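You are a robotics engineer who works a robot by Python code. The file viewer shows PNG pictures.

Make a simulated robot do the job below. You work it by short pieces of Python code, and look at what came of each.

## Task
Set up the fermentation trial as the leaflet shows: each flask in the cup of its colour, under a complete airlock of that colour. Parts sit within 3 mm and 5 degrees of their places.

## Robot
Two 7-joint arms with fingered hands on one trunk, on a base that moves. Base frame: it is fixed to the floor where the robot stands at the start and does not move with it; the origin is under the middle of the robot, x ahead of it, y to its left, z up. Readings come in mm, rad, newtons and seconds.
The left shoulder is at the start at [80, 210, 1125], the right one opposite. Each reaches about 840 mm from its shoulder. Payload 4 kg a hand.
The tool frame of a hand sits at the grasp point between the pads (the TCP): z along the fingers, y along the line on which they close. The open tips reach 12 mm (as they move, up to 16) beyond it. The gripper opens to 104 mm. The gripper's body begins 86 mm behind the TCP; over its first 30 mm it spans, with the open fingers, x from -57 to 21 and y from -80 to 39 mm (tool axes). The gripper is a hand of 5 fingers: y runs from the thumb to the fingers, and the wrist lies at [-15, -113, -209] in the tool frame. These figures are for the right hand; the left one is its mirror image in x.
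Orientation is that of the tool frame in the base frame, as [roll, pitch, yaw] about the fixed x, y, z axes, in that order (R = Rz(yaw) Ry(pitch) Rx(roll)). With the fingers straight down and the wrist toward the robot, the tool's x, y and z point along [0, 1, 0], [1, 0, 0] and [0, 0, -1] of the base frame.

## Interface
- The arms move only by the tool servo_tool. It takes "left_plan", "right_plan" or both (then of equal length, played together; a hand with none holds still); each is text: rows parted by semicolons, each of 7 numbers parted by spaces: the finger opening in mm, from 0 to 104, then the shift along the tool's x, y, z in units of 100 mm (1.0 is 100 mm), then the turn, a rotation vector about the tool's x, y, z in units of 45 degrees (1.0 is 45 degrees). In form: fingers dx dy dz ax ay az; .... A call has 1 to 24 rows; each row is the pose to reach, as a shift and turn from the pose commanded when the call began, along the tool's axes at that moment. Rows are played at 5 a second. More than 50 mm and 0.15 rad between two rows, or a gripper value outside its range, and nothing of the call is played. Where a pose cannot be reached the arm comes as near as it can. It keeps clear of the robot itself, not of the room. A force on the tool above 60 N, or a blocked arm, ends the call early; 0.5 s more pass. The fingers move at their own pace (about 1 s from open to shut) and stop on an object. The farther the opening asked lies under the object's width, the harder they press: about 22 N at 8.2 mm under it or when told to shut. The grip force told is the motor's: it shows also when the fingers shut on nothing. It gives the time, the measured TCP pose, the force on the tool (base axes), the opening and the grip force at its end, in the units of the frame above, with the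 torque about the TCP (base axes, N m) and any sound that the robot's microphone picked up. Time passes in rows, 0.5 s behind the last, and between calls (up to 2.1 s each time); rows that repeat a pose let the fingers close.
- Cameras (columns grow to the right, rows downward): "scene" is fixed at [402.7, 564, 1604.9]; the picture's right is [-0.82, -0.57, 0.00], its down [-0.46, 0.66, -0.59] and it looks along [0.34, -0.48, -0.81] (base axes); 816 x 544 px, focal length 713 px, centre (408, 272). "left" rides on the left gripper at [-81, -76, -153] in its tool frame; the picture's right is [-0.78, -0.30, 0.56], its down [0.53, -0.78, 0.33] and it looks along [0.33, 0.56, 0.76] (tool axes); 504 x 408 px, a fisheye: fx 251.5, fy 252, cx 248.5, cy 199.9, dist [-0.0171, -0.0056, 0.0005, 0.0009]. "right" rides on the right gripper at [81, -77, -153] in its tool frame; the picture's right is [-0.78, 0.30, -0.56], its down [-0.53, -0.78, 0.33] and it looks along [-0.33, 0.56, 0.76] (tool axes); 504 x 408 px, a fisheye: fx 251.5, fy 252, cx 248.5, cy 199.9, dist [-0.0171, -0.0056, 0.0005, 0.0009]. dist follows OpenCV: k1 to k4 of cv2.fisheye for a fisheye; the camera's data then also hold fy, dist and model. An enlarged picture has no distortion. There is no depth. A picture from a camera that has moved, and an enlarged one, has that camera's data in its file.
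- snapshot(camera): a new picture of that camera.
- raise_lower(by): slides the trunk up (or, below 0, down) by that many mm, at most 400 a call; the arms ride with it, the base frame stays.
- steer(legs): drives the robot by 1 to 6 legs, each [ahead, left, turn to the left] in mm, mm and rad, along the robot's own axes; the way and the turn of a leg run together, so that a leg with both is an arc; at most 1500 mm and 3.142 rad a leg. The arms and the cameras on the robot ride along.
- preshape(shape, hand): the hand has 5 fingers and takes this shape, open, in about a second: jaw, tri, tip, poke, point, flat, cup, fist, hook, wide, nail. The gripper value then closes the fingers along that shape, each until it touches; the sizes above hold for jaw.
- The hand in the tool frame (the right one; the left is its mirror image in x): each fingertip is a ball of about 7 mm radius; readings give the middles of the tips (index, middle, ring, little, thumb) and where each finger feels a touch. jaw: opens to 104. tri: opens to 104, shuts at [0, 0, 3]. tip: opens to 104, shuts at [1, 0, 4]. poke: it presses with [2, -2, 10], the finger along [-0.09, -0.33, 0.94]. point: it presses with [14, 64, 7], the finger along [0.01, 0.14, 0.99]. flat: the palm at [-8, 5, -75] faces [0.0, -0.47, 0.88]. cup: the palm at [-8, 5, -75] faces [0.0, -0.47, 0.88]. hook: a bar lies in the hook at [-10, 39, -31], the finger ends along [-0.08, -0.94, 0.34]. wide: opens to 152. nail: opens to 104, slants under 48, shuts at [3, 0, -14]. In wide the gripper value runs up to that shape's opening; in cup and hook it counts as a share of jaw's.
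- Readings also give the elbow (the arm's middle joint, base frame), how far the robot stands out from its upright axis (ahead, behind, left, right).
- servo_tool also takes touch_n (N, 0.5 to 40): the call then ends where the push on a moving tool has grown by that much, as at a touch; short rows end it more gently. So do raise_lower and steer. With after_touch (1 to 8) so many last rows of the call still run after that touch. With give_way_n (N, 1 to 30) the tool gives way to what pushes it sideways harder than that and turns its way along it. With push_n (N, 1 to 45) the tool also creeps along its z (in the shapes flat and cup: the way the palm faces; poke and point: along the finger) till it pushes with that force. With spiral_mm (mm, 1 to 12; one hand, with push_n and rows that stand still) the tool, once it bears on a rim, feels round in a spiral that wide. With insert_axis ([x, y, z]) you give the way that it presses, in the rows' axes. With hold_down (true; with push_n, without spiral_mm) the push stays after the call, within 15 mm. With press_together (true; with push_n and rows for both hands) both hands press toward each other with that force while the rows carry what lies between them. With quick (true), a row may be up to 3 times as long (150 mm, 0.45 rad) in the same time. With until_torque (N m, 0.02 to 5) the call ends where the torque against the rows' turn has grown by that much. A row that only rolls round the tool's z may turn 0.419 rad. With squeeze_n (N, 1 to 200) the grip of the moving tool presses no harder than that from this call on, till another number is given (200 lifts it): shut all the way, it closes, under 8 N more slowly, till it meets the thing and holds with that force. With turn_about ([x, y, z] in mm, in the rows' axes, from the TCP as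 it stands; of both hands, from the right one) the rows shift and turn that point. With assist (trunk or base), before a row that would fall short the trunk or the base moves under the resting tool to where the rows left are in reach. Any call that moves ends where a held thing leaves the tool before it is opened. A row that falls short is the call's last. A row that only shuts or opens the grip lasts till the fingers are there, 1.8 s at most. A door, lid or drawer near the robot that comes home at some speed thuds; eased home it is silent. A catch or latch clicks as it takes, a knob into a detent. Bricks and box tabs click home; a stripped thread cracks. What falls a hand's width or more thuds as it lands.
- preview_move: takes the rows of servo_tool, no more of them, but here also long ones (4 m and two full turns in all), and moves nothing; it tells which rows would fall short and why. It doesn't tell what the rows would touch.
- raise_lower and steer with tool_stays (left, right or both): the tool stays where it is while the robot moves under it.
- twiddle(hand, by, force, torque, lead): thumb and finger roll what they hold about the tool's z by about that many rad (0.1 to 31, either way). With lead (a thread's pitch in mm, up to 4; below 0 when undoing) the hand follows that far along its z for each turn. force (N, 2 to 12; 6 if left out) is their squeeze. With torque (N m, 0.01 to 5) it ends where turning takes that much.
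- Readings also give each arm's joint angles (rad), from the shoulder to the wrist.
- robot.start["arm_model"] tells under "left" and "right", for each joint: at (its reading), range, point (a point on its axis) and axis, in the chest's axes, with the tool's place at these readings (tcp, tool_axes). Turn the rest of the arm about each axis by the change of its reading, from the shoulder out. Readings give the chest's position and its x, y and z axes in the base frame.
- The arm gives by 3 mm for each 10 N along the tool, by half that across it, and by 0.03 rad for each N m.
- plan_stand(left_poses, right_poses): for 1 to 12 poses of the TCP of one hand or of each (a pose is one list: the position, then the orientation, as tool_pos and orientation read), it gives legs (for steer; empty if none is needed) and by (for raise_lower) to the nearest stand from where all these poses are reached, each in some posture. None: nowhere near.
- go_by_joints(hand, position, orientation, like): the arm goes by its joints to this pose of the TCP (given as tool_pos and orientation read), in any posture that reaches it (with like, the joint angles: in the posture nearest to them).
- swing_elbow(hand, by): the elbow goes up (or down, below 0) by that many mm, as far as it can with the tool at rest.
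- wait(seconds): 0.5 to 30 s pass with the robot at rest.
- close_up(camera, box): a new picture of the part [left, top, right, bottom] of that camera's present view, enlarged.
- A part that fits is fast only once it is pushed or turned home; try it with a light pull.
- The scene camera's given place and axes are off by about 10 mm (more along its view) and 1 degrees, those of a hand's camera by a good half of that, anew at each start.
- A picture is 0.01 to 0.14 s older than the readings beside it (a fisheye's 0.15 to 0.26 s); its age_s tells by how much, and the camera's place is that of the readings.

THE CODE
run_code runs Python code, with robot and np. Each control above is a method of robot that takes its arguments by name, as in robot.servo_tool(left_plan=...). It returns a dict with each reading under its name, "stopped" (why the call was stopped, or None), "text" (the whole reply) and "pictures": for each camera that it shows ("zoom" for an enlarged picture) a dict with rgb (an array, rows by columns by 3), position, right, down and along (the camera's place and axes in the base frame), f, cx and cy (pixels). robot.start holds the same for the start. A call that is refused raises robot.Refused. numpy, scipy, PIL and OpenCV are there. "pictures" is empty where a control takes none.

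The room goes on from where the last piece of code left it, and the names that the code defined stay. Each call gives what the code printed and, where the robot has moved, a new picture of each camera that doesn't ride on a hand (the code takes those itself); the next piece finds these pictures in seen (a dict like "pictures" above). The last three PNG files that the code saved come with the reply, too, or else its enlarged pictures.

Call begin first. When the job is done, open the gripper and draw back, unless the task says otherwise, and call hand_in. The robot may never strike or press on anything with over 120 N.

Request:
begin()

```text
The code runs in /workdir/runs/start0.
t: 0.0
left_tool_pos: [451.4, 390.4, 1102.5]
left_orientation: [-3.14, 0.001, 1.569]
left_contact_force: [0.6, -0.8, 0.8]
left_wrist_torque: [0.01, -0.04, 0.01]
left_opening: 103.7
left_gripper_force: 0.0
left_shape: jaw
left_fingertips: [[-5.8, 57.8, 3.0], [10.9, 59.2, 4.3], [28.0, 59.4, 0.2], [42.7, 57.3, -20.3], [-0.7, -59.3, 1.7]]
left_joint angles: [1.072, 1.37, -0.496, 1.672, 1.114, -2.014, 0.18]
left_elbow: [207.4, 467.6, 1048.8]
right_tool_pos: [539.7, -1.2, 1104.9]
right_orientation: [-3.139, 0.0, 1.57]
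right_contact_force: [-0.3, 0.5, -0.4]
right_wrist_torque: [-0.06, 0.0, -0.02]
right_opening: 103.5
right_gripper_force: 0.0
right_shape: jaw
right_fingertips: [[6.5, 57.6, 2.6], [-11.8, 58.8, 4.0], [-27.8, 58.9, 0.2], [-43.0, 57.0, -19.1], [-0.2, -58.8, 1.1]]
right_joint angles: [0.003, 1.538, -0.768, 1.384, 0.644, -2.016, 0.857]
right_elbow: [377.4, -226.0, 1100.2]
trunk travel left (down, up): [-500.0, 340.0]
robot x, y, heading: [-1.0, 0.5, 0.001]
stands out: [616.0, 270.0, 539.0, 292.0]
chest position: [4.1, 1.3, 1125.3]
chest axes: [[1.0, 0.0, -0.0028], [0.0, 1.0, -0.0013], [0.0028, 0.0013, 1.0]]
at 0 s; pictures: scene
```

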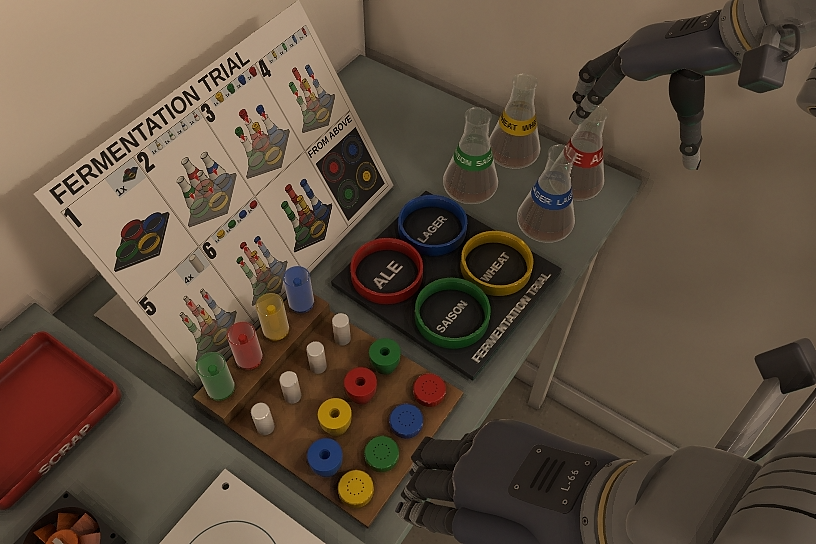

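```python
import numpy as np, json
from PIL import Image
print(robot.start.keys())
print(robot.start['arm_model'])
r=robot.close_up(camera='scene',box=[30,0,400,380])
print(r['text'])
for k,v in r['pictures']['zoom'].items():
    print(k, v.shape if k=='rgb' else v)
robot.close_up(camera='scene',box=[50,130,250,280])
robot.close_up(camera='scene',box=[190,10,390,160])
```

```text
dict_keys(['stopped', 'text', 't', 'left_tool_pos', 'left_orientation', 'left_contact_force', 'left_wrist_torque', 'left_opening', 'left_gripper_force', 'left_shape', 'left_fingertips', 'left_joint angles', 'left_elbow', 'right_tool_pos', 'right_orientation', 'right_contact_force', 'right_wrist_torque', 'right_opening', 'right_gripper_force', 'right_shape', 'right_fingertips', 'right_joint angles', 'right_elbow', 'trunk travel left (down, up)', 'robot x, y, heading', 'stands out', 'chest position', 'chest axes', 'pictures', 'arm_model'])
{'left': {'at': [1.0725, 1.37061, -0.4955, 1.67237, 1.11282, -2.01411, 0.1789], 'range': [[-1.8675, 1.8675], [-1.15192, 2.16421], [-2.56563, 2.56563], [0.03491, 2.56563], [-2.86234, 2.86234], [-2.00713, 2.00713], [-3.00197, 3.00197]], 'point': [[76.6, 208.5, 70.6], [76.8, 208.6, 0.6], [119.0, 286.1, -17.1], [207.6, 468.4, -75.7], [240.3, 435.9, 10.9], [331.8, 402.9, 190.2], [374.1, 403.0, 134.4]], 'axis': [[-0.0028, -0.0013, 1.0], [0.8784, -0.478, 0.0019], [-0.469, -0.8611, 0.1965], [0.7288, -0.503, -0.4646], [-0.4487, 0.1616, -0.8789], [-0.1417, -0.9839, -0.1086], [-0.6046, -0.0008, 0.7965]], 'slides': [False, False, False, False, False, False, False], 'tcp': [446.0, 388.2, -18.7], 'tool_axes': [[-0.0001, 1.0, 0.001], [1.0, 0.0001, 0.0035], [0.0035, 0.001, -1.0]]}, 'right': {'at': [0.00384, 1.53816, -0.76829, 1.38352, 0.64438, -2.01568, 0.85661], 'range': [[-1.8675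, 1.8675], [-1.15192, 2.16421], [-2.56563, 2.56563], [0.03491, 2.56563], [-2.86234, 2.86234], [-2.00713, 2.00713], [-3.00197, 3.00197]], 'point': [[76.6, -211.5, 70.1], [76.8, -211.4, 0.1], [166.8, -211.8, -2.6], [376.2, -226.4, -23.3], [376.8, -158.4, 47.3], [419.6, -19.5, 190.5], [462.0, -19.4, 134.7]], 'axis': [[0.0028, 0.0013, -1.0], [-0.0039, -1.0, -0.0013], [0.9995, -0.0039, -0.0298], [0.0179, -0.72, 0.6937], [0.2098, 0.6811, 0.7015], [0.6016, -0.6555, 0.4565], [0.6054, 0.0014, -0.7959]], 'slides': [False, False, False, False, False, False, False], 'tcp': [534.0, -4.1, -18.2], 'tool_axes': [[-0.0003, 1.0, 0.0015], [1.0, 0.0003, 0.0045], [0.0045, 0.0015, -1.0]]}}
1.43 times; it has an f, cx and cy of its own
position [ 402.7  564.  1604.9]
right [-0.8208 -0.5713  0.    ]
down [-0.4627  0.6648 -0.5865]
along [ 0.3351 -0.4814 -0.81  ]
f 1020.4
cx 584.1
cy 389.4
age_s 0.023
rgb (544, 816, 3)
at 0 s; pictures: 002_zoom.png, 003_zoom.png, 004_zoom.png
```

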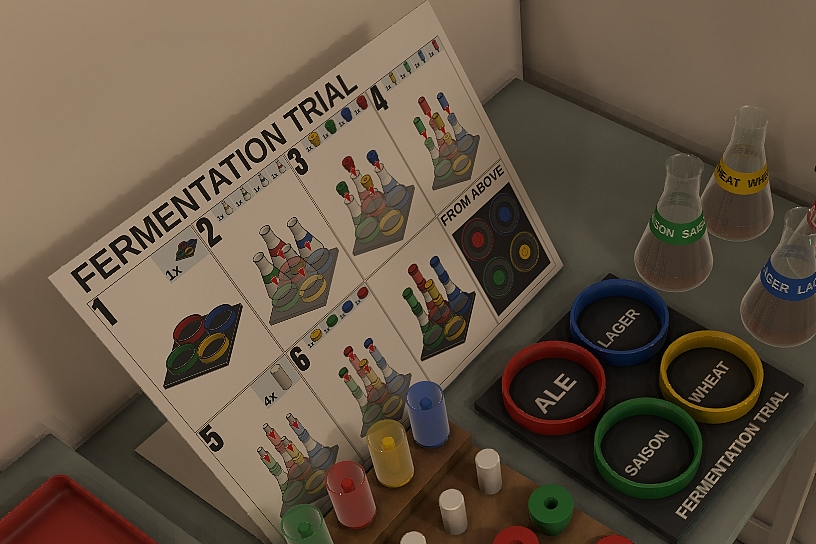

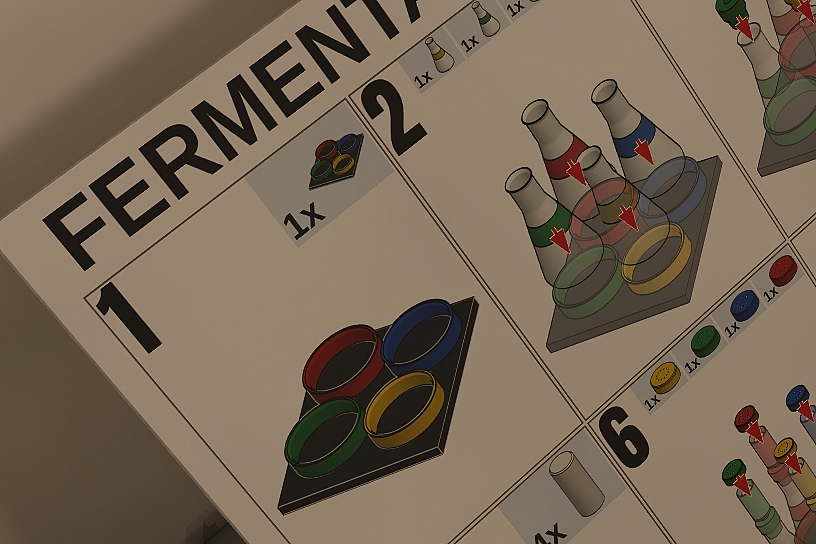

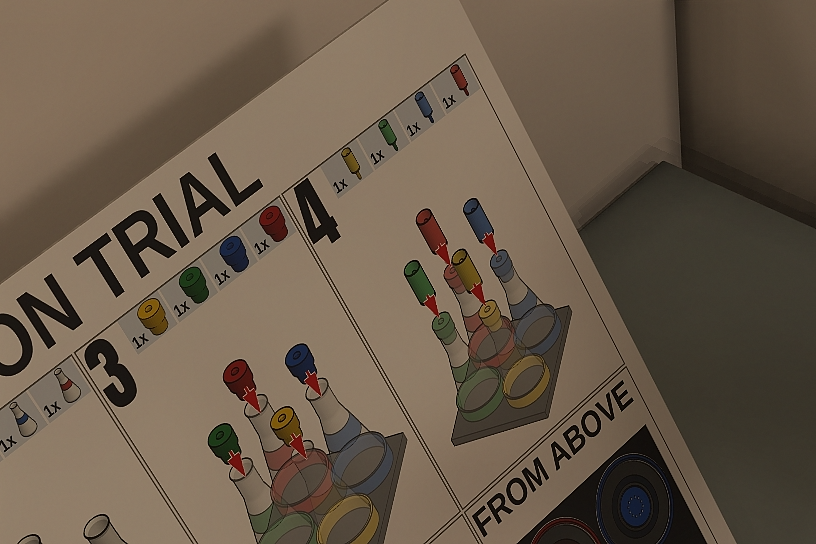

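```python
robot.close_up(camera='scene',box=[130,220,310,380])
robot.close_up(camera='scene',box=[240,120,400,260])
robot.close_up(camera='scene',box=[170,250,480,540])
```

```text
at 0 s; pictures: 005_zoom.png, 006_zoom.png, 007_zoom.png
```

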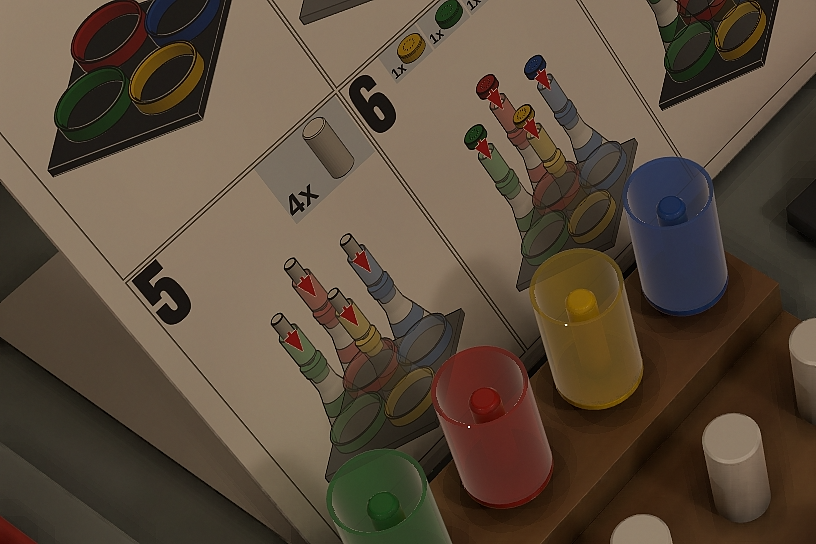

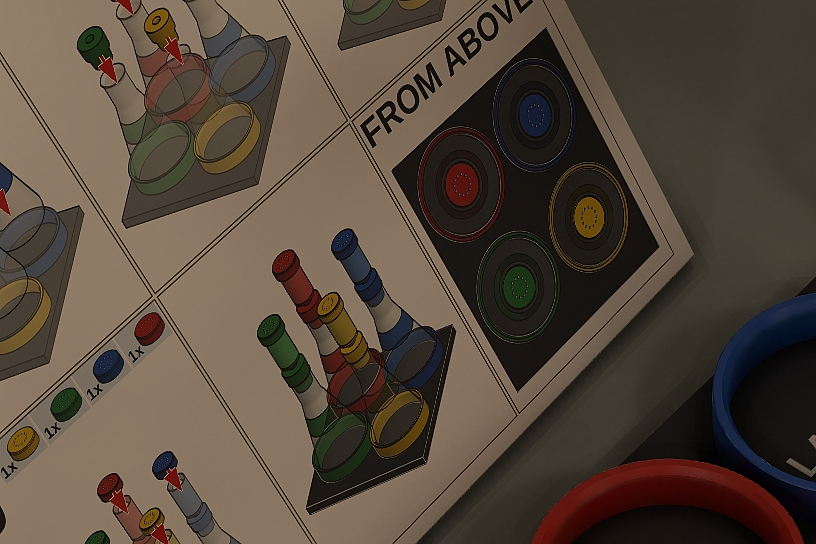

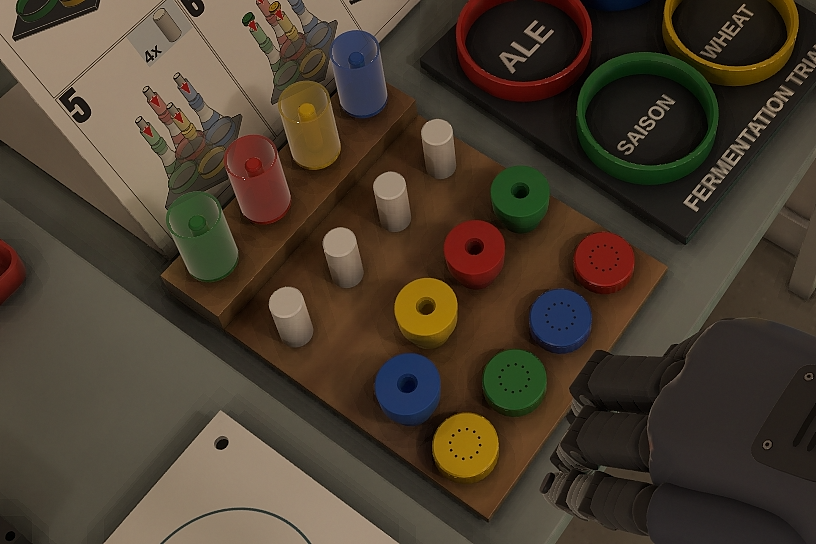

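```python
robot.close_up(camera='scene',box=[420,60,660,260])
robot.close_up(camera='scene',box=[180,255,360,425])
robot.close_up(camera='scene',box=[290,330,460,520])
```

```text
at 0 s; pictures: 008_zoom.png, 009_zoom.png, 010_zoom.png
```

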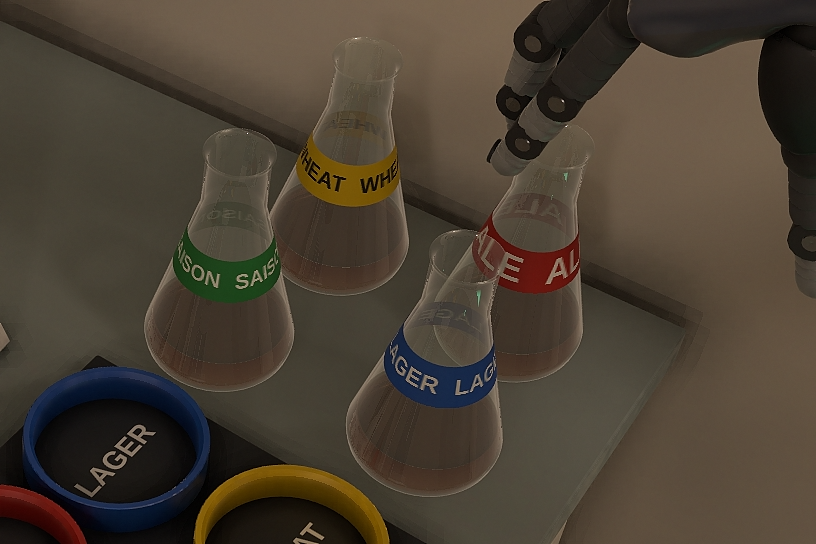

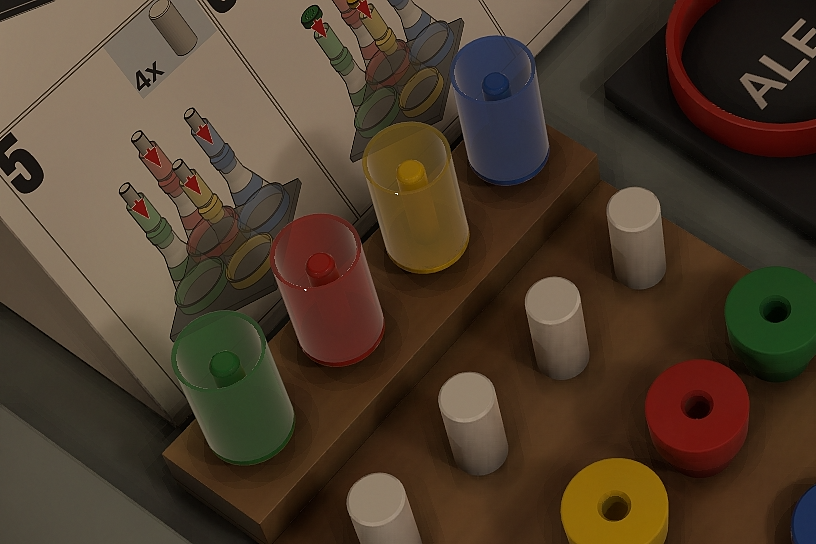

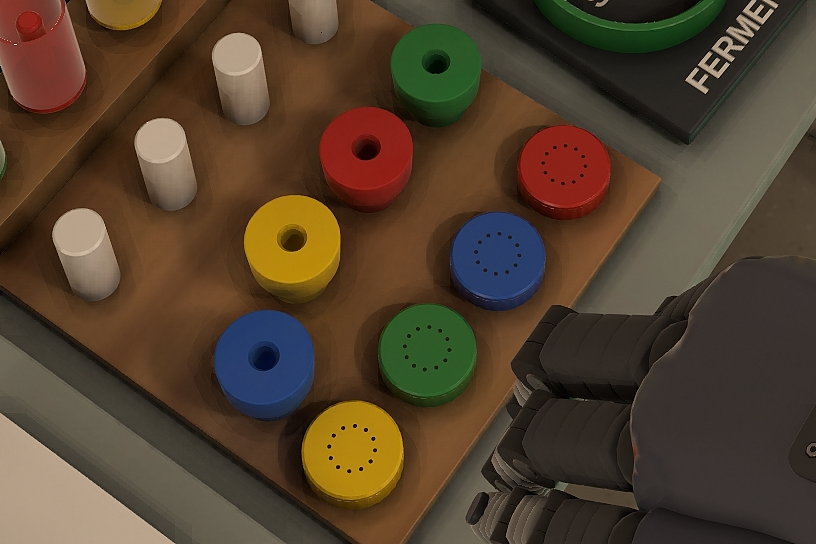

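```python
import cv2, time
from scipy.spatial.transform import Rotation as Rot
S0=robot.start['pictures']['scene']
a=robot.snapshot(camera='left'); b=robot.snapshot(camera='right')
print(a['text'])
for k,v in a['pictures']['left'].items():
    print(k, v.shape if k=='rgb' else v)
for k,v in b['pictures']['right'].items():
    print(k, v.shape if k=='rgb' else v)
Image.fromarray(a['pictures']['left']['rgb']).resize((1008,816),Image.LANCZOS).save('l.png')
Image.fromarray(b['pictures']['right']['rgb']).resize((1008,816),Image.LANCZOS).save('r.png')
```

```text
taken
position [ 376.2  311.8 1256.1]
right [-0.2973 -0.7778 -0.5538]
down [-0.778   0.5335 -0.3317]
along [ 0.5534  0.3323 -0.7637]
f 251.5
cx 248.5
cy 199.9
fy 252.0
dist [-0.0171 -0.0056  0.0005  0.0009]
model fisheye
age_s 0.239
rgb (408, 504, 3)
position [ 464.1   81.1 1257.6]
right [ 0.2975 -0.7758  0.5565]
down [-0.7779 -0.5349 -0.3298]
along [ 0.5535 -0.3348 -0.7627]
f 251.5
cx 248.5
cy 199.9
fy 252.0
dist [-0.0171 -0.0056  0.0005  0.0009]
model fisheye
age_s 0.194
rgb (408, 504, 3)
at 0 s; pictures: l.png, r.png
```

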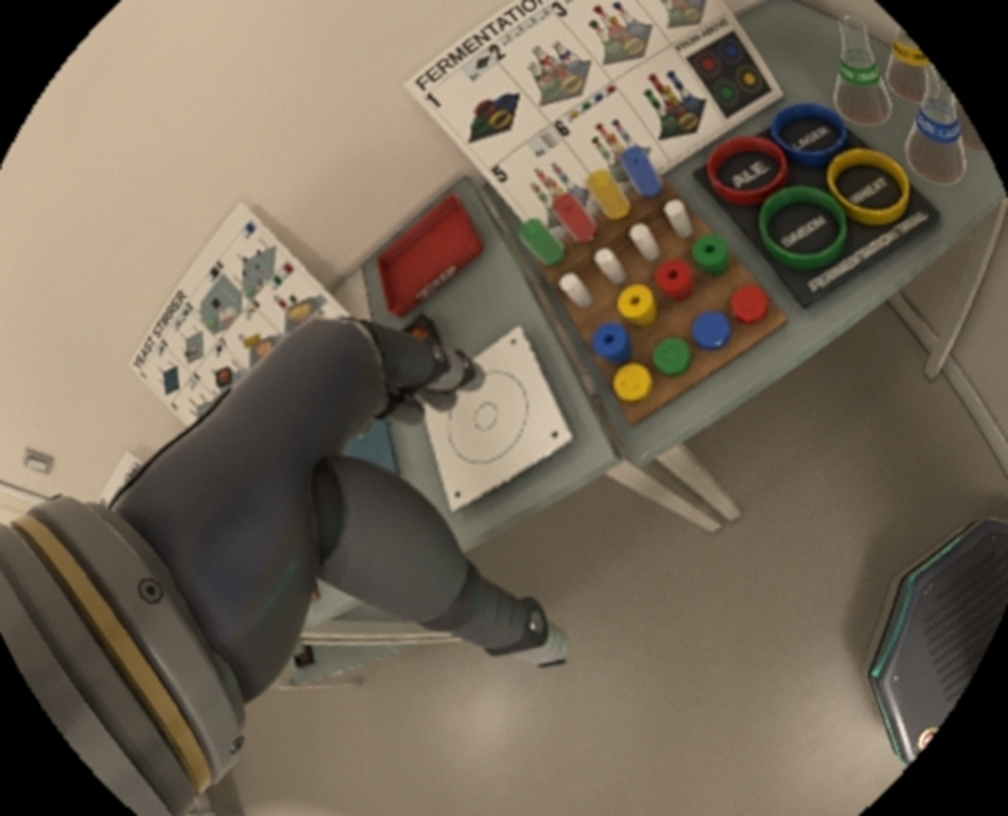

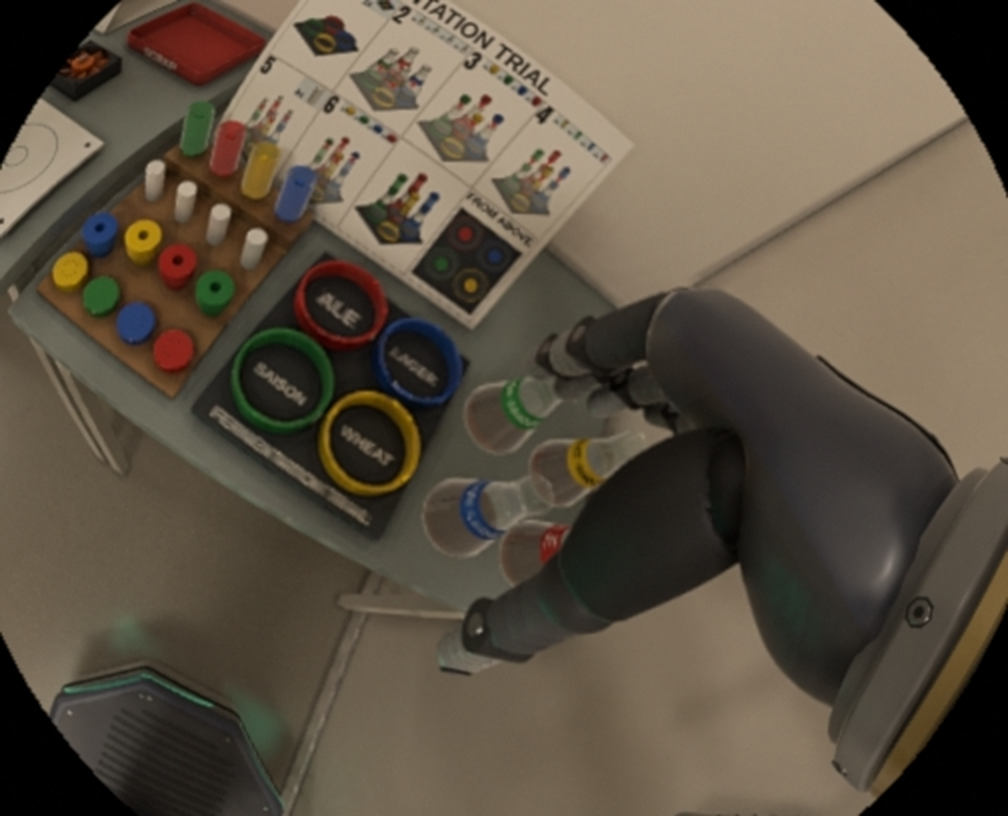

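```python
lib = r'''
import numpy as np, cv2, time
from PIL import Image, ImageDraw
from scipy.spatial.transform import Rotation as Rot
from scipy.optimize import least_squares
np.set_printoptions(precision=2,suppress=True,linewidth=160)
def camR(p):
    M=np.array([p['right'],p['down'],p['along']],float).T
    U,s,Vt=np.linalg.svd(M); return U@Vt
def ray_c(p,u,v):
    if p.get('model')=='fisheye':
        x=(u-p['cx'])/p['f']; y=(v-p['cy'])/p['fy']; td=np.hypot(x,y); k=p['dist']; t=td
        for i in range(20):
            t=td/(1+k[0]*t**2+k[1]*t**4+k[2]*t**6+k[3]*t**8)
        s=np.sin(t)/max(td,1e-9)
        return np.array([x*s,y*s,np.cos(t)])
    d=np.array([(u-p['cx'])/p['f'],(v-p['cy'])/p.get('fy',p['f']),1.]); return d/np.linalg.norm(d)
def ray(p,u,v):
    return np.array(p['position'],float), camR(p)@ray_c(p,u,v)
def proj_c(p,c):
    c=np.atleast_2d(c)
    if p.get('model')=='fisheye':
        r=np.hypot(c[:,0],c[:,1]); t=np.arctan2(r,c[:,2]); k=p['dist']
        td=t*(1+k[0]*t**2+k[1]*t**4+k[2]*t**6+k[3]*t**8); s=td/np.maximum(r,1e-9)
        return np.stack([p['cx']+p['f']*c[:,0]*s,p['cy']+p['fy']*c[:,1]*s],1)
    return np.stack([p['cx']+p['f']*c[:,0]/c[:,2],p['cy']+p.get('fy',p['f'])*c[:,1]/c[:,2]],1)
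def proj(p,P):
    P=np.array(P,float); c=(np.atleast_2d(P)-np.array(p['position']))@camR(p)
    o=proj_c(p,c); return o[0] if P.ndim==1 else o
def onz(p,u,v,z):
    o,d=ray(p,u,v); return o+d*(z-o[2])/d[2]
def tri(obs):
    A=np.zeros((3,3));b=np.zeros(3);rs=[ray(*o) for o in obs]
    for o,d in rs:
        M=np.eye(3)-np.outer(d,d);A+=M;b+=M@o
    P=np.linalg.solve(A,b)
    return P,np.array([np.linalg.norm(np.cross(P-o,d)) for o,d in rs])
def Rof(rpy): return Rot.from_euler('xyz',rpy).as_matrix()
def rpyof(R): return Rot.from_matrix(R).as_euler('xyz')
'''
open('lib.py','w').write(lib); exec(lib)
L0=a['pictures']['left']; R0=b['pictures']['right']
pts={'capY':((356,487),(632,381),(70,270)),'capG':((382,452),(672,355),(101,295)),'capB':((406,419),(711,329),(136,322)),'capR':((429,388),(749,302),(174,350)),
'bungB':((324,455),(610,341),(99,229)),'bungY':((334,413),(636,300),(143,236)),'bungR':((360,382),(673,276),(177,262)),'bungG':((384,352),(710,251),(215,289)),
'trayFL':((473,377),(806,303),(193,411)),'trayFR':((561,271),(941,215),(378,538)),'boardFL':((368,526),(632,425),(37,292)),'boardFR':((463,393),(787,321),(175,396)),
'leafBR':((396,186),(783,95),(474,330)),'leafTL':((33,193),(403,85),None),'leafTR':((300,1),None,(634,146))}
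for k,(s,l,r) in pts.items():
    obs=[(S0,*s)]
    if l: obs.append((L0,l[0]/2-.25,l[1]/2-.25))
    if r: obs.append((R0,r[0]/2-.25,r[1]/2-.25))
    print(k,*tri(obs), tri(obs[1:])[0] if len(obs)>2 else '')
```

```text
capY [624.55 363.4  797.62] [13.18  6.37  6.93] [630.85 361.42 799.05]
capG [624.28 312.83 798.14] [12.74  5.66  7.22] [631.45 311.59 797.31]
capB [624.93 262.43 797.  ] [12.21  5.21  7.33] [633.35 261.74 793.  ]
capR [625.22 211.83 797.3 ] [12.3   5.58  7.33] [634.42 210.66 791.77]
bungB [670.13 359.99 818.06] [11.12  4.08  7.2 ] [676.18 358.73 818.14]
bungY [692.44 312.54 820.52] [11.35  4.26  7.21] [699.33 311.25 819.68]
bungR [691.86 262.86 819.63] [10.79  3.69  7.52] [701.63 262.56 813.97]
bungG [692.5  212.17 818.64] [10.42  3.68  7.72] [703.9  211.47 810.14]
trayFL [590.15 162.31 788.78] [12.8   6.71  6.49] [597.57 160.25 786.85]
trayFR [578.03 -53.3  786.18] [13.88  6.83  8.49] [589.52 -61.79 773.88]
boardFL [589.92 387.98 780.42] [12.49  6.75  5.86] [595.21 385.48 783.51]
boardFR [591.38 187.24 781.36] [13.57  5.31  9.  ] [602.   186.14 772.24]
leafBR [859.74 -48.96 792.32] [10.85  7.15 11.42] [900.51 -69.31 757.24]
leafTL [1019.99  371.49 1043.37] [0.68 0.68] 
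leafTR [1001.79  -48.42 1055.5 ] [4.32 4.32]
at 0 s; pictures: none, as the robot has not moved
```

```python
r=robot.close_up(camera='left',box=[255,60,405,215])
print(r['text'])
for k,v in r['pictures']['zoom'].items():
    print(k, v.shape if k=='rgb' else v)
r=robot.close_up(camera='right',box=[10,45,160,200])
r=robot.close_up(camera='right',box=[90,120,330,300])
print(robot.plan_stand(left_poses=[[830,360,860,-3.14,0,1.57],[620,360,800,-3.14,0,1.57],[740,0,1050,-3.14,0,1.57],[650,0,1050,-3.14,0,1.57],[740,100,900,-3.14,0,1.57]],right_poses=[[760,-220,900,-3.14,0,1.57],[740,100,900,-3.14,0,1.57]]))
```

```text
2.44 times; it has an f, cx and cy of its own
position [ 376.2  311.8 1256.1]
right [-0.3  -0.78 -0.55]
down [-0.78  0.53 -0.33]
along [ 0.55  0.33 -0.76]
f 613.0
cx -14.7
cy 460.8
age_s 0.239
rgb (504, 504, 3)
{'stopped': None, 'text': 'legs: [[225.0, 0.0, 0.0]]\nby: 100.0', 'legs': [[225.0, 0.0, 0.0]], 'by': 100.0, 'pictures': {}}
at 0 s; pictures: scene, 013_zoom.png, 014_zoom.png, 015_zoom.png
```

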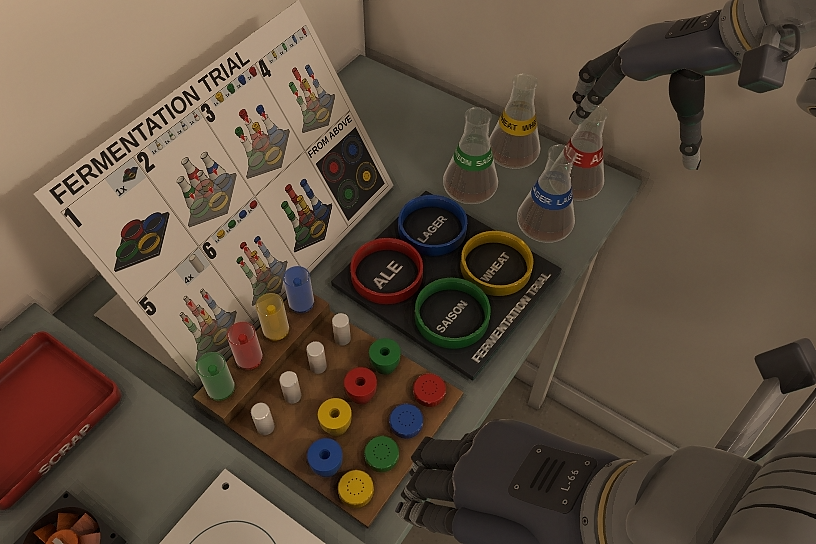

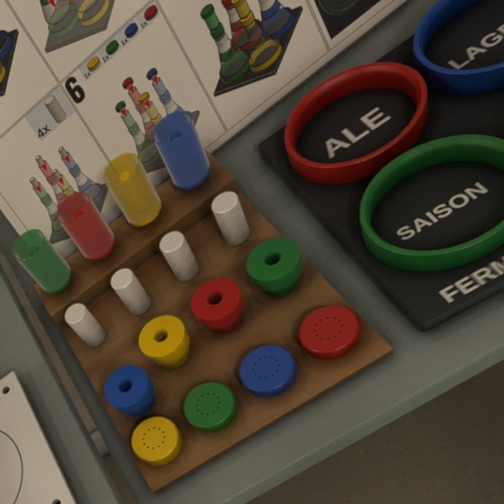

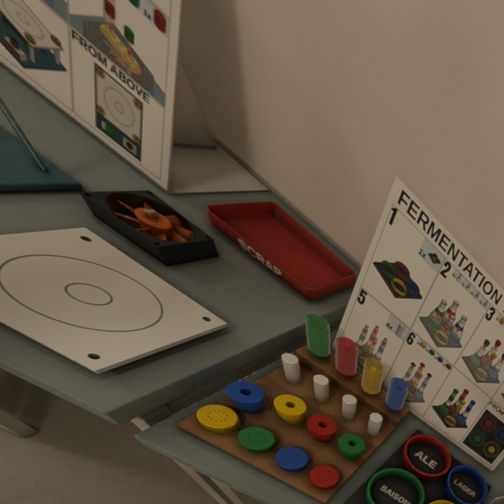

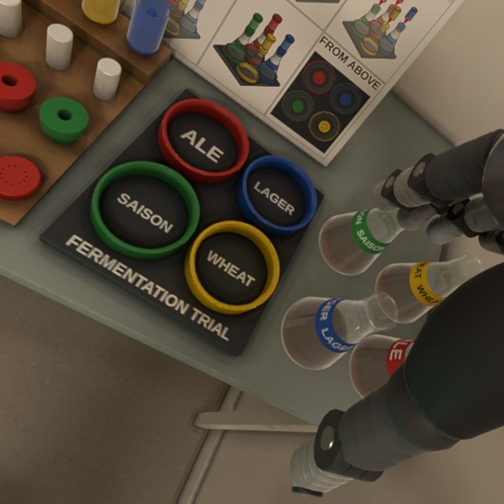

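```python
for n,(u,v) in dict(tabFR=(640,180),tabBR=(359,56),tabF1=(500,400),tabF2=(410,525),tabBL=(60,312)).items():
    print(n,onz(S0,u,v,775))
for n,(u,v) in dict(floorwall1=(560,405),floorwall2=(700,465),leg=(537,405)).items():
    print(n,onz(S0,u,v,0))
for n,(u,v) in dict(fw1=(375,600),fw2=(290,810),corner=(0,0)).items():
    print(n,onz(R0,u/2,v/2,0))
for n,(u,v) in dict(basefront=(145,668),b2=(62,688),b3=(215,700)).items():
    print(n,onz(R0,u/2,v/2,250))
# flask mouths
fl={'G':((478,116),(850,22),None),'Y':((525,82),None,(640,445)),'B':((561,154),None,(540,492)),'R':((595,114),None,None)}
for k,(s,l,r) in fl.items():
    obs=[(S0,*s)]
    if l: obs.append((L0,l[0]/2-.25,l[1]/2-.25))
    if r: obs.append((R0,r[0]/2-.25,r[1]/2-.25))
    print(k,tri(obs) if len(obs)>1 else '', onz(S0,*s,915))
for k,(u,v) in dict(R=(386,266),B=(433,220),G=(452,309),Y=(496,259)).items(): print(k,onz(S0,u,v,805))
```

```text
tabFR [ 546.97 -287.2   775.  ]
tabBR [1100.64 -280.76  775.  ]
tabF1 [535.12 168.92 775.  ]
tabF2 [540.07 362.65 775.  ]
tabBL [1101.59  401.38  775.  ]
floorwall1 [ 531.36 -272.41    0.  ]
floorwall2 [ 193.22 -322.96    0.  ]
leg [ 577.59 -240.23    0.  ]
fw1 [ 631.95 -351.03    0.  ]
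fw2 [  -3.38 -344.54    0.  ]
corner [1641.16 2585.4     0.  ]
basefront [252.96 101.02 250.  ]
b2 [117.01 236.92 250.  ]
b3 [262.64 -44.26 250.  ]
G (array([745.68, -88.82, 947.74]), array([4.23, 4.23])) [ 762.76 -127.28  915.  ]
Y (array([ 733.73, -205.23,  948.92]), array([9.64, 9.64])) [ 744.34 -230.1   915.  ]
B (array([ 632.57, -115.94,  937.7 ]), array([11.02, 11.02])) [ 630.6  -127.04  915.  ]
R  [ 628.25 -225.99  915.  ]
R [764.67  97.65 805.  ]
B [757.24  -9.37 805.  ]
G [650.53 105.11 805.  ]
Y [645.07  -0.47 805.  ]
at 0 s; pictures: none, as the robot has not moved
```

```python
def brief(r,h=None):
    print('t',r['t'],'stopped',r['stopped'])
    for s in ([h] if h else ['left','right']):
        print(s,'pos',r[s+'_tool_pos'],'ori',r[s+'_orientation'],'F',r[s+'_contact_force'],'T',r[s+'_wrist_torque'],'open',r[s+'_opening'],'grip',r[s+'_gripper_force'],'elbow',r[s+'_elbow'],'q',r[s+'_joint angles'])
r=robot.raise_lower(by=150); print(r['text'])
d=[-3.1416,0,1.5708]
print(robot.plan_stand(right_poses=[[830,360,860,-3.14,0,1.9],[630,360,795,-3.14,0,1.9],[765,98,1120]+d,[645,0,1120]+d,[735,-205,930]+d,[630,-205,930]+d,[630,210,795]+d]))
r=robot.steer(legs=[[0,220,0],[190,0,0]]); print(r['text'])
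```

```text
t: 2.4
left_tool_pos: [452.8, 390.8, 1251.9]
left_orientation: [-3.138, 0.001, 1.569]
left_contact_force: [-0.3, -0.2, -0.3]
left_wrist_torque: [-0.04, -0.03, 0.01]
left_opening: 103.7
left_gripper_force: 0.0
left_shape: jaw
left_fingertips: [[-5.8, 57.8, 3.0], [10.9, 59.2, 4.3], [28.0, 59.4, 0.2], [42.7, 57.3, -20.3], [-0.7, -59.3, 1.7]]
left_joint angles: [1.075, 1.367, -0.499, 1.674, 1.112, -2.011, 0.18]
left_elbow: [209.0, 466.8, 1199.9]
right_tool_pos: [540.8, -0.5, 1253.3]
right_orientation: [-3.139, 0.0, 1.57]
right_contact_force: [0.2, -0.2, -0.2]
right_wrist_torque: [0.02, 0.0, -0.01]
right_opening: 103.5
right_gripper_force: 0.0
right_shape: jaw
right_fingertips: [[6.5, 57.6, 2.6], [-11.8, 58.8, 4.0], [-27.8, 58.9, 0.2], [-43.0, 57.0, -19.1], [-0.2, -58.8, 1.1]]
right_joint angles: [0.002, 1.534, -0.768, 1.384, 0.639, -2.016, 0.855]
right_elbow: [379.2, -226.6, 1251.9]
trunk travel left (down, up): [-650.0, 190.0]
robot x, y, heading: [-1.0, 0.5, 0.001]
stands out: [617.0, 270.0, 539.0, 291.0]
chest position: [3.1, 1.8, 1275.9]
chest axes: [[1.0, 0.0, -0.0029], [0.0, 1.0, -0.0013], [0.0029, 0.0013, 1.0]]
{'stopped': None, 'text': 'legs: [[300.0, 300.0, 0.0]]\nby: 0.0', 'legs': [[300.0, 300.0, 0.0]], 'by': 0.0, 'pictures': {}}
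t: 6.2
left_tool_pos: [643.1, 613.1, 1252.3]
left_orientation: [-3.138, 0.001, 1.57]
left_contact_force: [-0.3, 0.3, -0.2]
left_wrist_torque: [-0.01, 0.02, -0.02]
left_opening: 103.7
left_gripper_force: 0.0
left_shape: jaw
left_fingertips: [[-5.8, 57.8, 3.0], [10.9, 59.2, 4.3], [28.0, 59.4, 0.2], [42.7, 57.3, -20.3], [-0.7, -59.3, 1.7]]
left_joint angles: [1.075, 1.368, -0.497, 1.674, 1.115, -2.014, 0.18]
left_elbow: [399.3, 689.3, 1195.4]
right_tool_pos: [730.9, 221.6, 1253.3]
right_orientation: [-3.137, 0.0, 1.572]
right_contact_force: [-0.8, 0.0, 0.5]
right_wrist_torque: [0.03, 0.0, 0.02]
right_opening: 103.5
right_gripper_force: 0.1
right_shape: jaw
right_fingertips: [[6.5, 57.6, 2.6], [-11.8, 58.8, 4.0], [-27.8, 58.9, 0.2], [-43.0, 57.0, -19.1], [-0.2, -58.8, 1.1]]
right_joint angles: [0.003, 1.534, -0.766, 1.388, 0.641, -2.019, 0.855]
right_elbow: [569.4, -2.5, 1248.6]
trunk travel left (down, up): [-651.0, 189.0]
robot x, y, heading: [189.9, 224.1, 0.002]
stands out: [617.0, 270.0, 539.0, 291.0]
chest position: [196.0, 222.0, 1275.1]
chest axes: [[1.0, 0.0014, -0.0033], [-0.0014, 1.0, -0.0013], [0.0033, 0.0013, 1.0]]
at 6 s; pictures: scene
```

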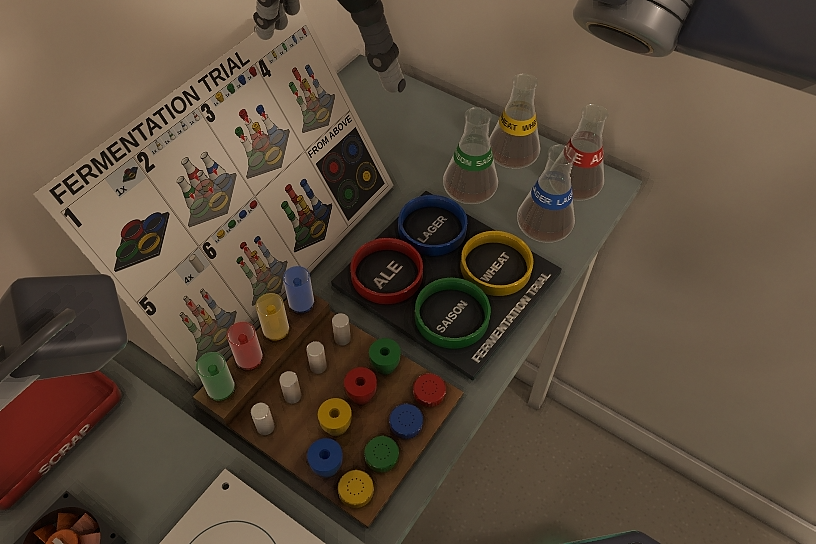

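```python
lib2 = r'''
ST={'r':None}
OPEN={'left':104.,'right':104.}
def upd(r):
    if 'right_tool_pos' in r: ST['r']=r
    return r
def pose(h):
    r=ST['r']; return np.array(r[h+'_tool_pos'],float), Rof(r[h+'_orientation'])
def Rdown(yaw=0.,pitch=0.,roll=0.):
    # yaw (deg) about base z from 'wrist toward robot'; pitch>0 leans the fingers ahead
    R0=np.array([[0,1,0],[1,0,0],[0,0,-1.]]).T
    return Rot.from_euler('z',yaw,degrees=True).as_matrix()@Rot.from_euler('y',-pitch,degrees=True).as_matrix()@Rot.from_euler('x',roll,degrees=True).as_matrix()@R0
def row(o,d,w): return '%.2f %.5f %.5f %.5f %.5f %.5f %.5f'%(o,*(np.array(d)/100),*(np.array(w)/(np.pi/4)))
def rows_to(h,wps,op=None,step=35,astep=0.11,ease=True):
    p0,R0=pose(h); op=OPEN[h] if op is None else op
    out=[]; pa,Ra=p0,R0
    for pb,Rb in wps:
        pb=np.array(pb,float); Rb=Ra if Rb is None else Rb
        w=Rot.from_matrix(Ra.T@Rb).as_rotvec()
        n=max(1,int(np.ceil(max(np.linalg.norm(pb-pa)/step,np.linalg.norm(w)/astep))))
        if ease and n>=3:
            fs=np.concatenate([[0.5],np.ones(n-1),[0.5]]); fs=np.cumsum(fs)/fs.sum()
        else: fs=np.arange(1,n+1)/n
        for f in fs:
            p=pa+(pb-pa)*f; R=Ra@Rot.from_rotvec(w*f).as_matrix()
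            out.append((p,R))
        pa,Ra=pb,Rb
    return out,op
def play(h,poses,op,**kw):
    # absolute poses -> calls of up to 24 rows
    p0,R0=pose(h); r=None
    for i in range(0,len(poses),24):
        ch=poses[i:i+24]
        txt=';'.join(row(op,R0.T@(p-p0),Rot.from_matrix(R0.T@R).as_rotvec()) for p,R in ch)
        r=upd(robot.servo_tool(**{h+'_plan':txt},**kw)); OPEN[h]=op
        if r['stopped']: print('STOPPED:',r['stopped']); break
        p0,R0=ch[-1]
    return r
def path(h,wps,op=None,step=35,astep=0.11,**kw):
    ps,op=rows_to(h,wps,op,step,astep); r=play(h,ps,op,**kw)
    e=pose(h)[0]-ps[-1][0]
    if np.linalg.norm(e)>3 and not r['stopped']: print('OFF by',e, r['text'][:300])
    return r
def goto(h,p,R=None,op=None,step=35,**kw): return path(h,[(p,R)],op,step,**kw)
def preview(h,wps):
    p0,R0=pose(h)
    txt=';'.join(row(OPEN[h],R0.T@(np.array(p)-p0),Rot.from_matrix(R0.T@R).as_rotvec()) for p,R in wps)
    return robot.preview_move(**{h+'_plan':txt})['text']
def grip(h,op,n=1,**kw):
    r=upd(robot.servo_tool(**{h+'_plan':';'.join([row(op,[0,0,0],[0,0,0])]*n)},**kw)); OPEN[h]=op; return r
def show(r=None,h='right',tips=False):
    r=r or ST['r']
    print('t',r['t'],h,'pos',r[h+'_tool_pos'],'ori',r[h+'_orientation'],'F',r[h+'_contact_force'],'T',r[h+'_wrist_torque'],'open',r[h+'_opening'],'grip',r[h+'_gripper_force'],'elb',r[h+'_elbow'],'stop',r['stopped'])
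    known=('left_','right_','t:','trunk','robot x','stands','chest')
    ex=[l for l in r['text'].split('\n') if (not l.startswith(known)) or (l.startswith(h) and ('touch' in l or 'mean' in l))]
    if ex: print('   ',ex)
    if tips: print('   tips',r[h+'_fingertips'])
'''
open('lib2.py','w').write(lib2); exec(lib2); upd(r)
for sh in ['tip','tri']:
    r=upd(robot.preshape(shape=sh,hand='right')); print(sh); show(r,tips=True)
    for op in [70,55,40,30,18,104]:
        r=grip('right',op); print(op,r['right_opening'],r['right_fingertips'])
print(preview('right',[([750,300,1100],Rdown()),([830,360,870],Rdown(20)),([630,360,800],Rdown(20)),([735,-205,930],Rdown(-10))]))
```

```text
tip
t 7.1 right pos [730.2, 220.0, 1253.6] ori [-3.139, 0.0, 1.572] F [-0.1, 0.3, -0.1] T [-0.02, -0.01, -0.01] open 98.4 grip 0.1 elb [570.8, -1.9, 1249.4] stop None
   tips [[0.9, 57.9, 1.7], [-9.5, -3.1, -45.1], [-24.8, -7.6, -52.5], [-36.5, -9.4, -56.9], [-0.2, -58.8, 1.1]]
70 68.4 [[-0.8, 41.1, 4.6], [-8.8, -4.3, -46.9], [-24.7, -6.7, -55.3], [-35.9, -7.1, -62.3], [0.6, -42.8, 2.8]]
55 54.8 [[-0.3, 34.7, 4.0], [-8.8, -4.3, -46.9], [-25.2, -7.2, -54.7], [-36.8, -7.3, -61.4], [0.8, -34.8, 3.2]]
40 37.9 [[0.0, 25.8, 3.9], [-8.8, -4.3, -46.9], [-25.0, -7.3, -56.1], [-37.1, -8.3, -62.4], [0.6, -27.4, 3.0]]
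30 27.8 [[1.0, 22.2, 3.9], [-8.8, -4.3, -46.9], [-25.1, -7.7, -54.9], [-37.1, -8.3, -62.4], [0.5, -23.0, 3.7]]
18 14.6 [[0.8, 15.3, 4.2], [-8.8, -4.3, -46.9], [-25.1, -7.9, -56.1], [-36.3, -8.6, -63.0], [0.3, -16.3, 3.5]]
104 97.5 [[0.0, 59.4, 1.8], [-8.8, -4.3, -46.9], [-25.3, -7.3, -55.2], [-36.7, -8.1, -61.5], [0.4, -60.6, 0.2]]
tri
t 20.0 right pos [729.4, 219.6, 1253.3] ori [-3.139, 0.0, 1.572] F [1.1, -0.4, 0.2] T [-0.03, -0.02, -0.01] open 96.8 grip 0.0 elb [569.7, -2.7, 1251.0] stop None
   tips [[7.8, 58.1, 3.1], [-9.2, 55.6, 5.1], [-25.3, -7.3, -55.2], [-36.7, -8.1, -61.5], [0.4, -60.6, 0.2]]
70 71.4 [[8.2, 42.0, 3.8], [-8.9, 42.8, 3.9], [-25.3, -7.3, -55.2], [-36.7, -8.1, -61.5], [0.4, -43.2, 2.7]]
55 53.6 [[8.2, 34.8, 4.6], [-9.0, 33.8, 3.1], [-25.9, -6.5, -55.5], [-36.2, -8.1, -61.5], [-0.6, -33.7, 2.5]]
40 38.2 [[9.5, 27.8, 4.2], [-8.4, 26.7, 3.8], [-24.8, -7.1, -54.6], [-35.9, -7.8, -62.2], [0.1, -27.3, 3.0]]
30 28.8 [[9.6, 20.7, 4.1], [-8.7, 20.9, 3.5], [-24.9, -7.0, -55.9], [-37.2, -7.7, -62.2], [-0.5, -20.4, 1.8]]
18 18.5 [[8.0, 14.6, 3.4], [-9.0, 14.6, 2.9], [-24.9, -7.0, -55.9], [-36.0, -8.1, -62.0], [0.3, -15.2, 1.3]]
104 97.7 [[9.1, 59.1, 3.1], [-9.6, 59.2, 3.5], [-24.9, -7.0, -55.9], [-36.0, -8.1, -62.0], [0.1, -58.8, 1.4]]
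every row is in reach
right fingertips at the last pose, as now bent (base frame): [[795.0, -207.0, 928.0], [792.0, -225.0, 927.0], [724.0, -229.0, 987.0], [722.0, -240.0, 993.0], [678.0, -196.0, 930.0]]
at 32 s; pictures: scene
```

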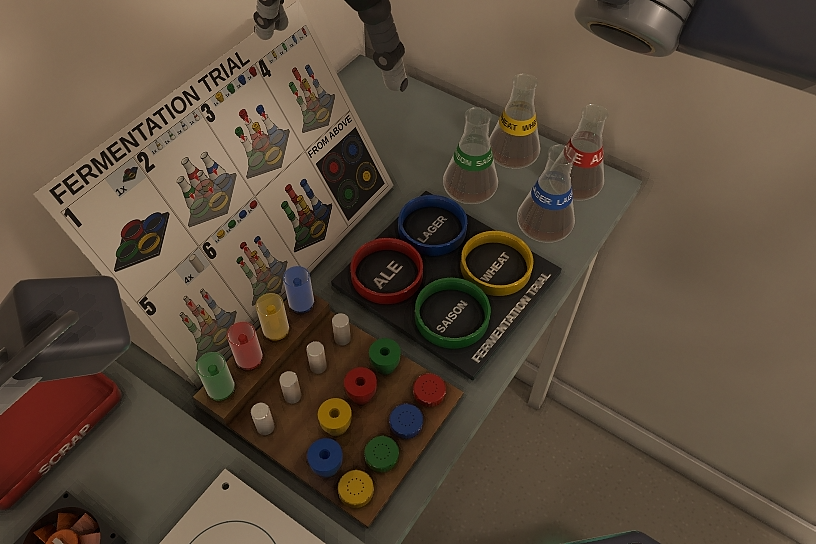

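```python
def snap(cam,name=None,scale=2):
    p=robot.snapshot(camera=cam)['pictures'][cam]
    if name:
        im=Image.fromarray(p['rgb']); im.resize((im.width*scale,im.height*scale),Image.LANCZOS).save(name)
    return p
t=time.time()
L1=snap('left','l.png'); R1=snap('right','r.png'); print(time.time()-t)
t=time.time(); z=robot.close_up(camera='right',box=[100,100,150,150]); print(time.time()-t, z['text'], z['pictures']['zoom']['f'])
z=robot.close_up(camera='right',box=[100,100,120,120]); print(z['text'], z['pictures']['zoom']['f'])
z=robot.close_up(camera='scene',box=[100,100,120,120]); print(z['text'], z['pictures']['zoom']['f'])
```

```text
4.932578086853027
1.347731590270996 6.55 times; it has an f, cx and cy of its own 1648.4
7.48 times; it has an f, cx and cy of its own 1880.1
16.00 times; it has an f, cx and cy of its own 11404.2
at 35 s; pictures: l.png, r.png
```

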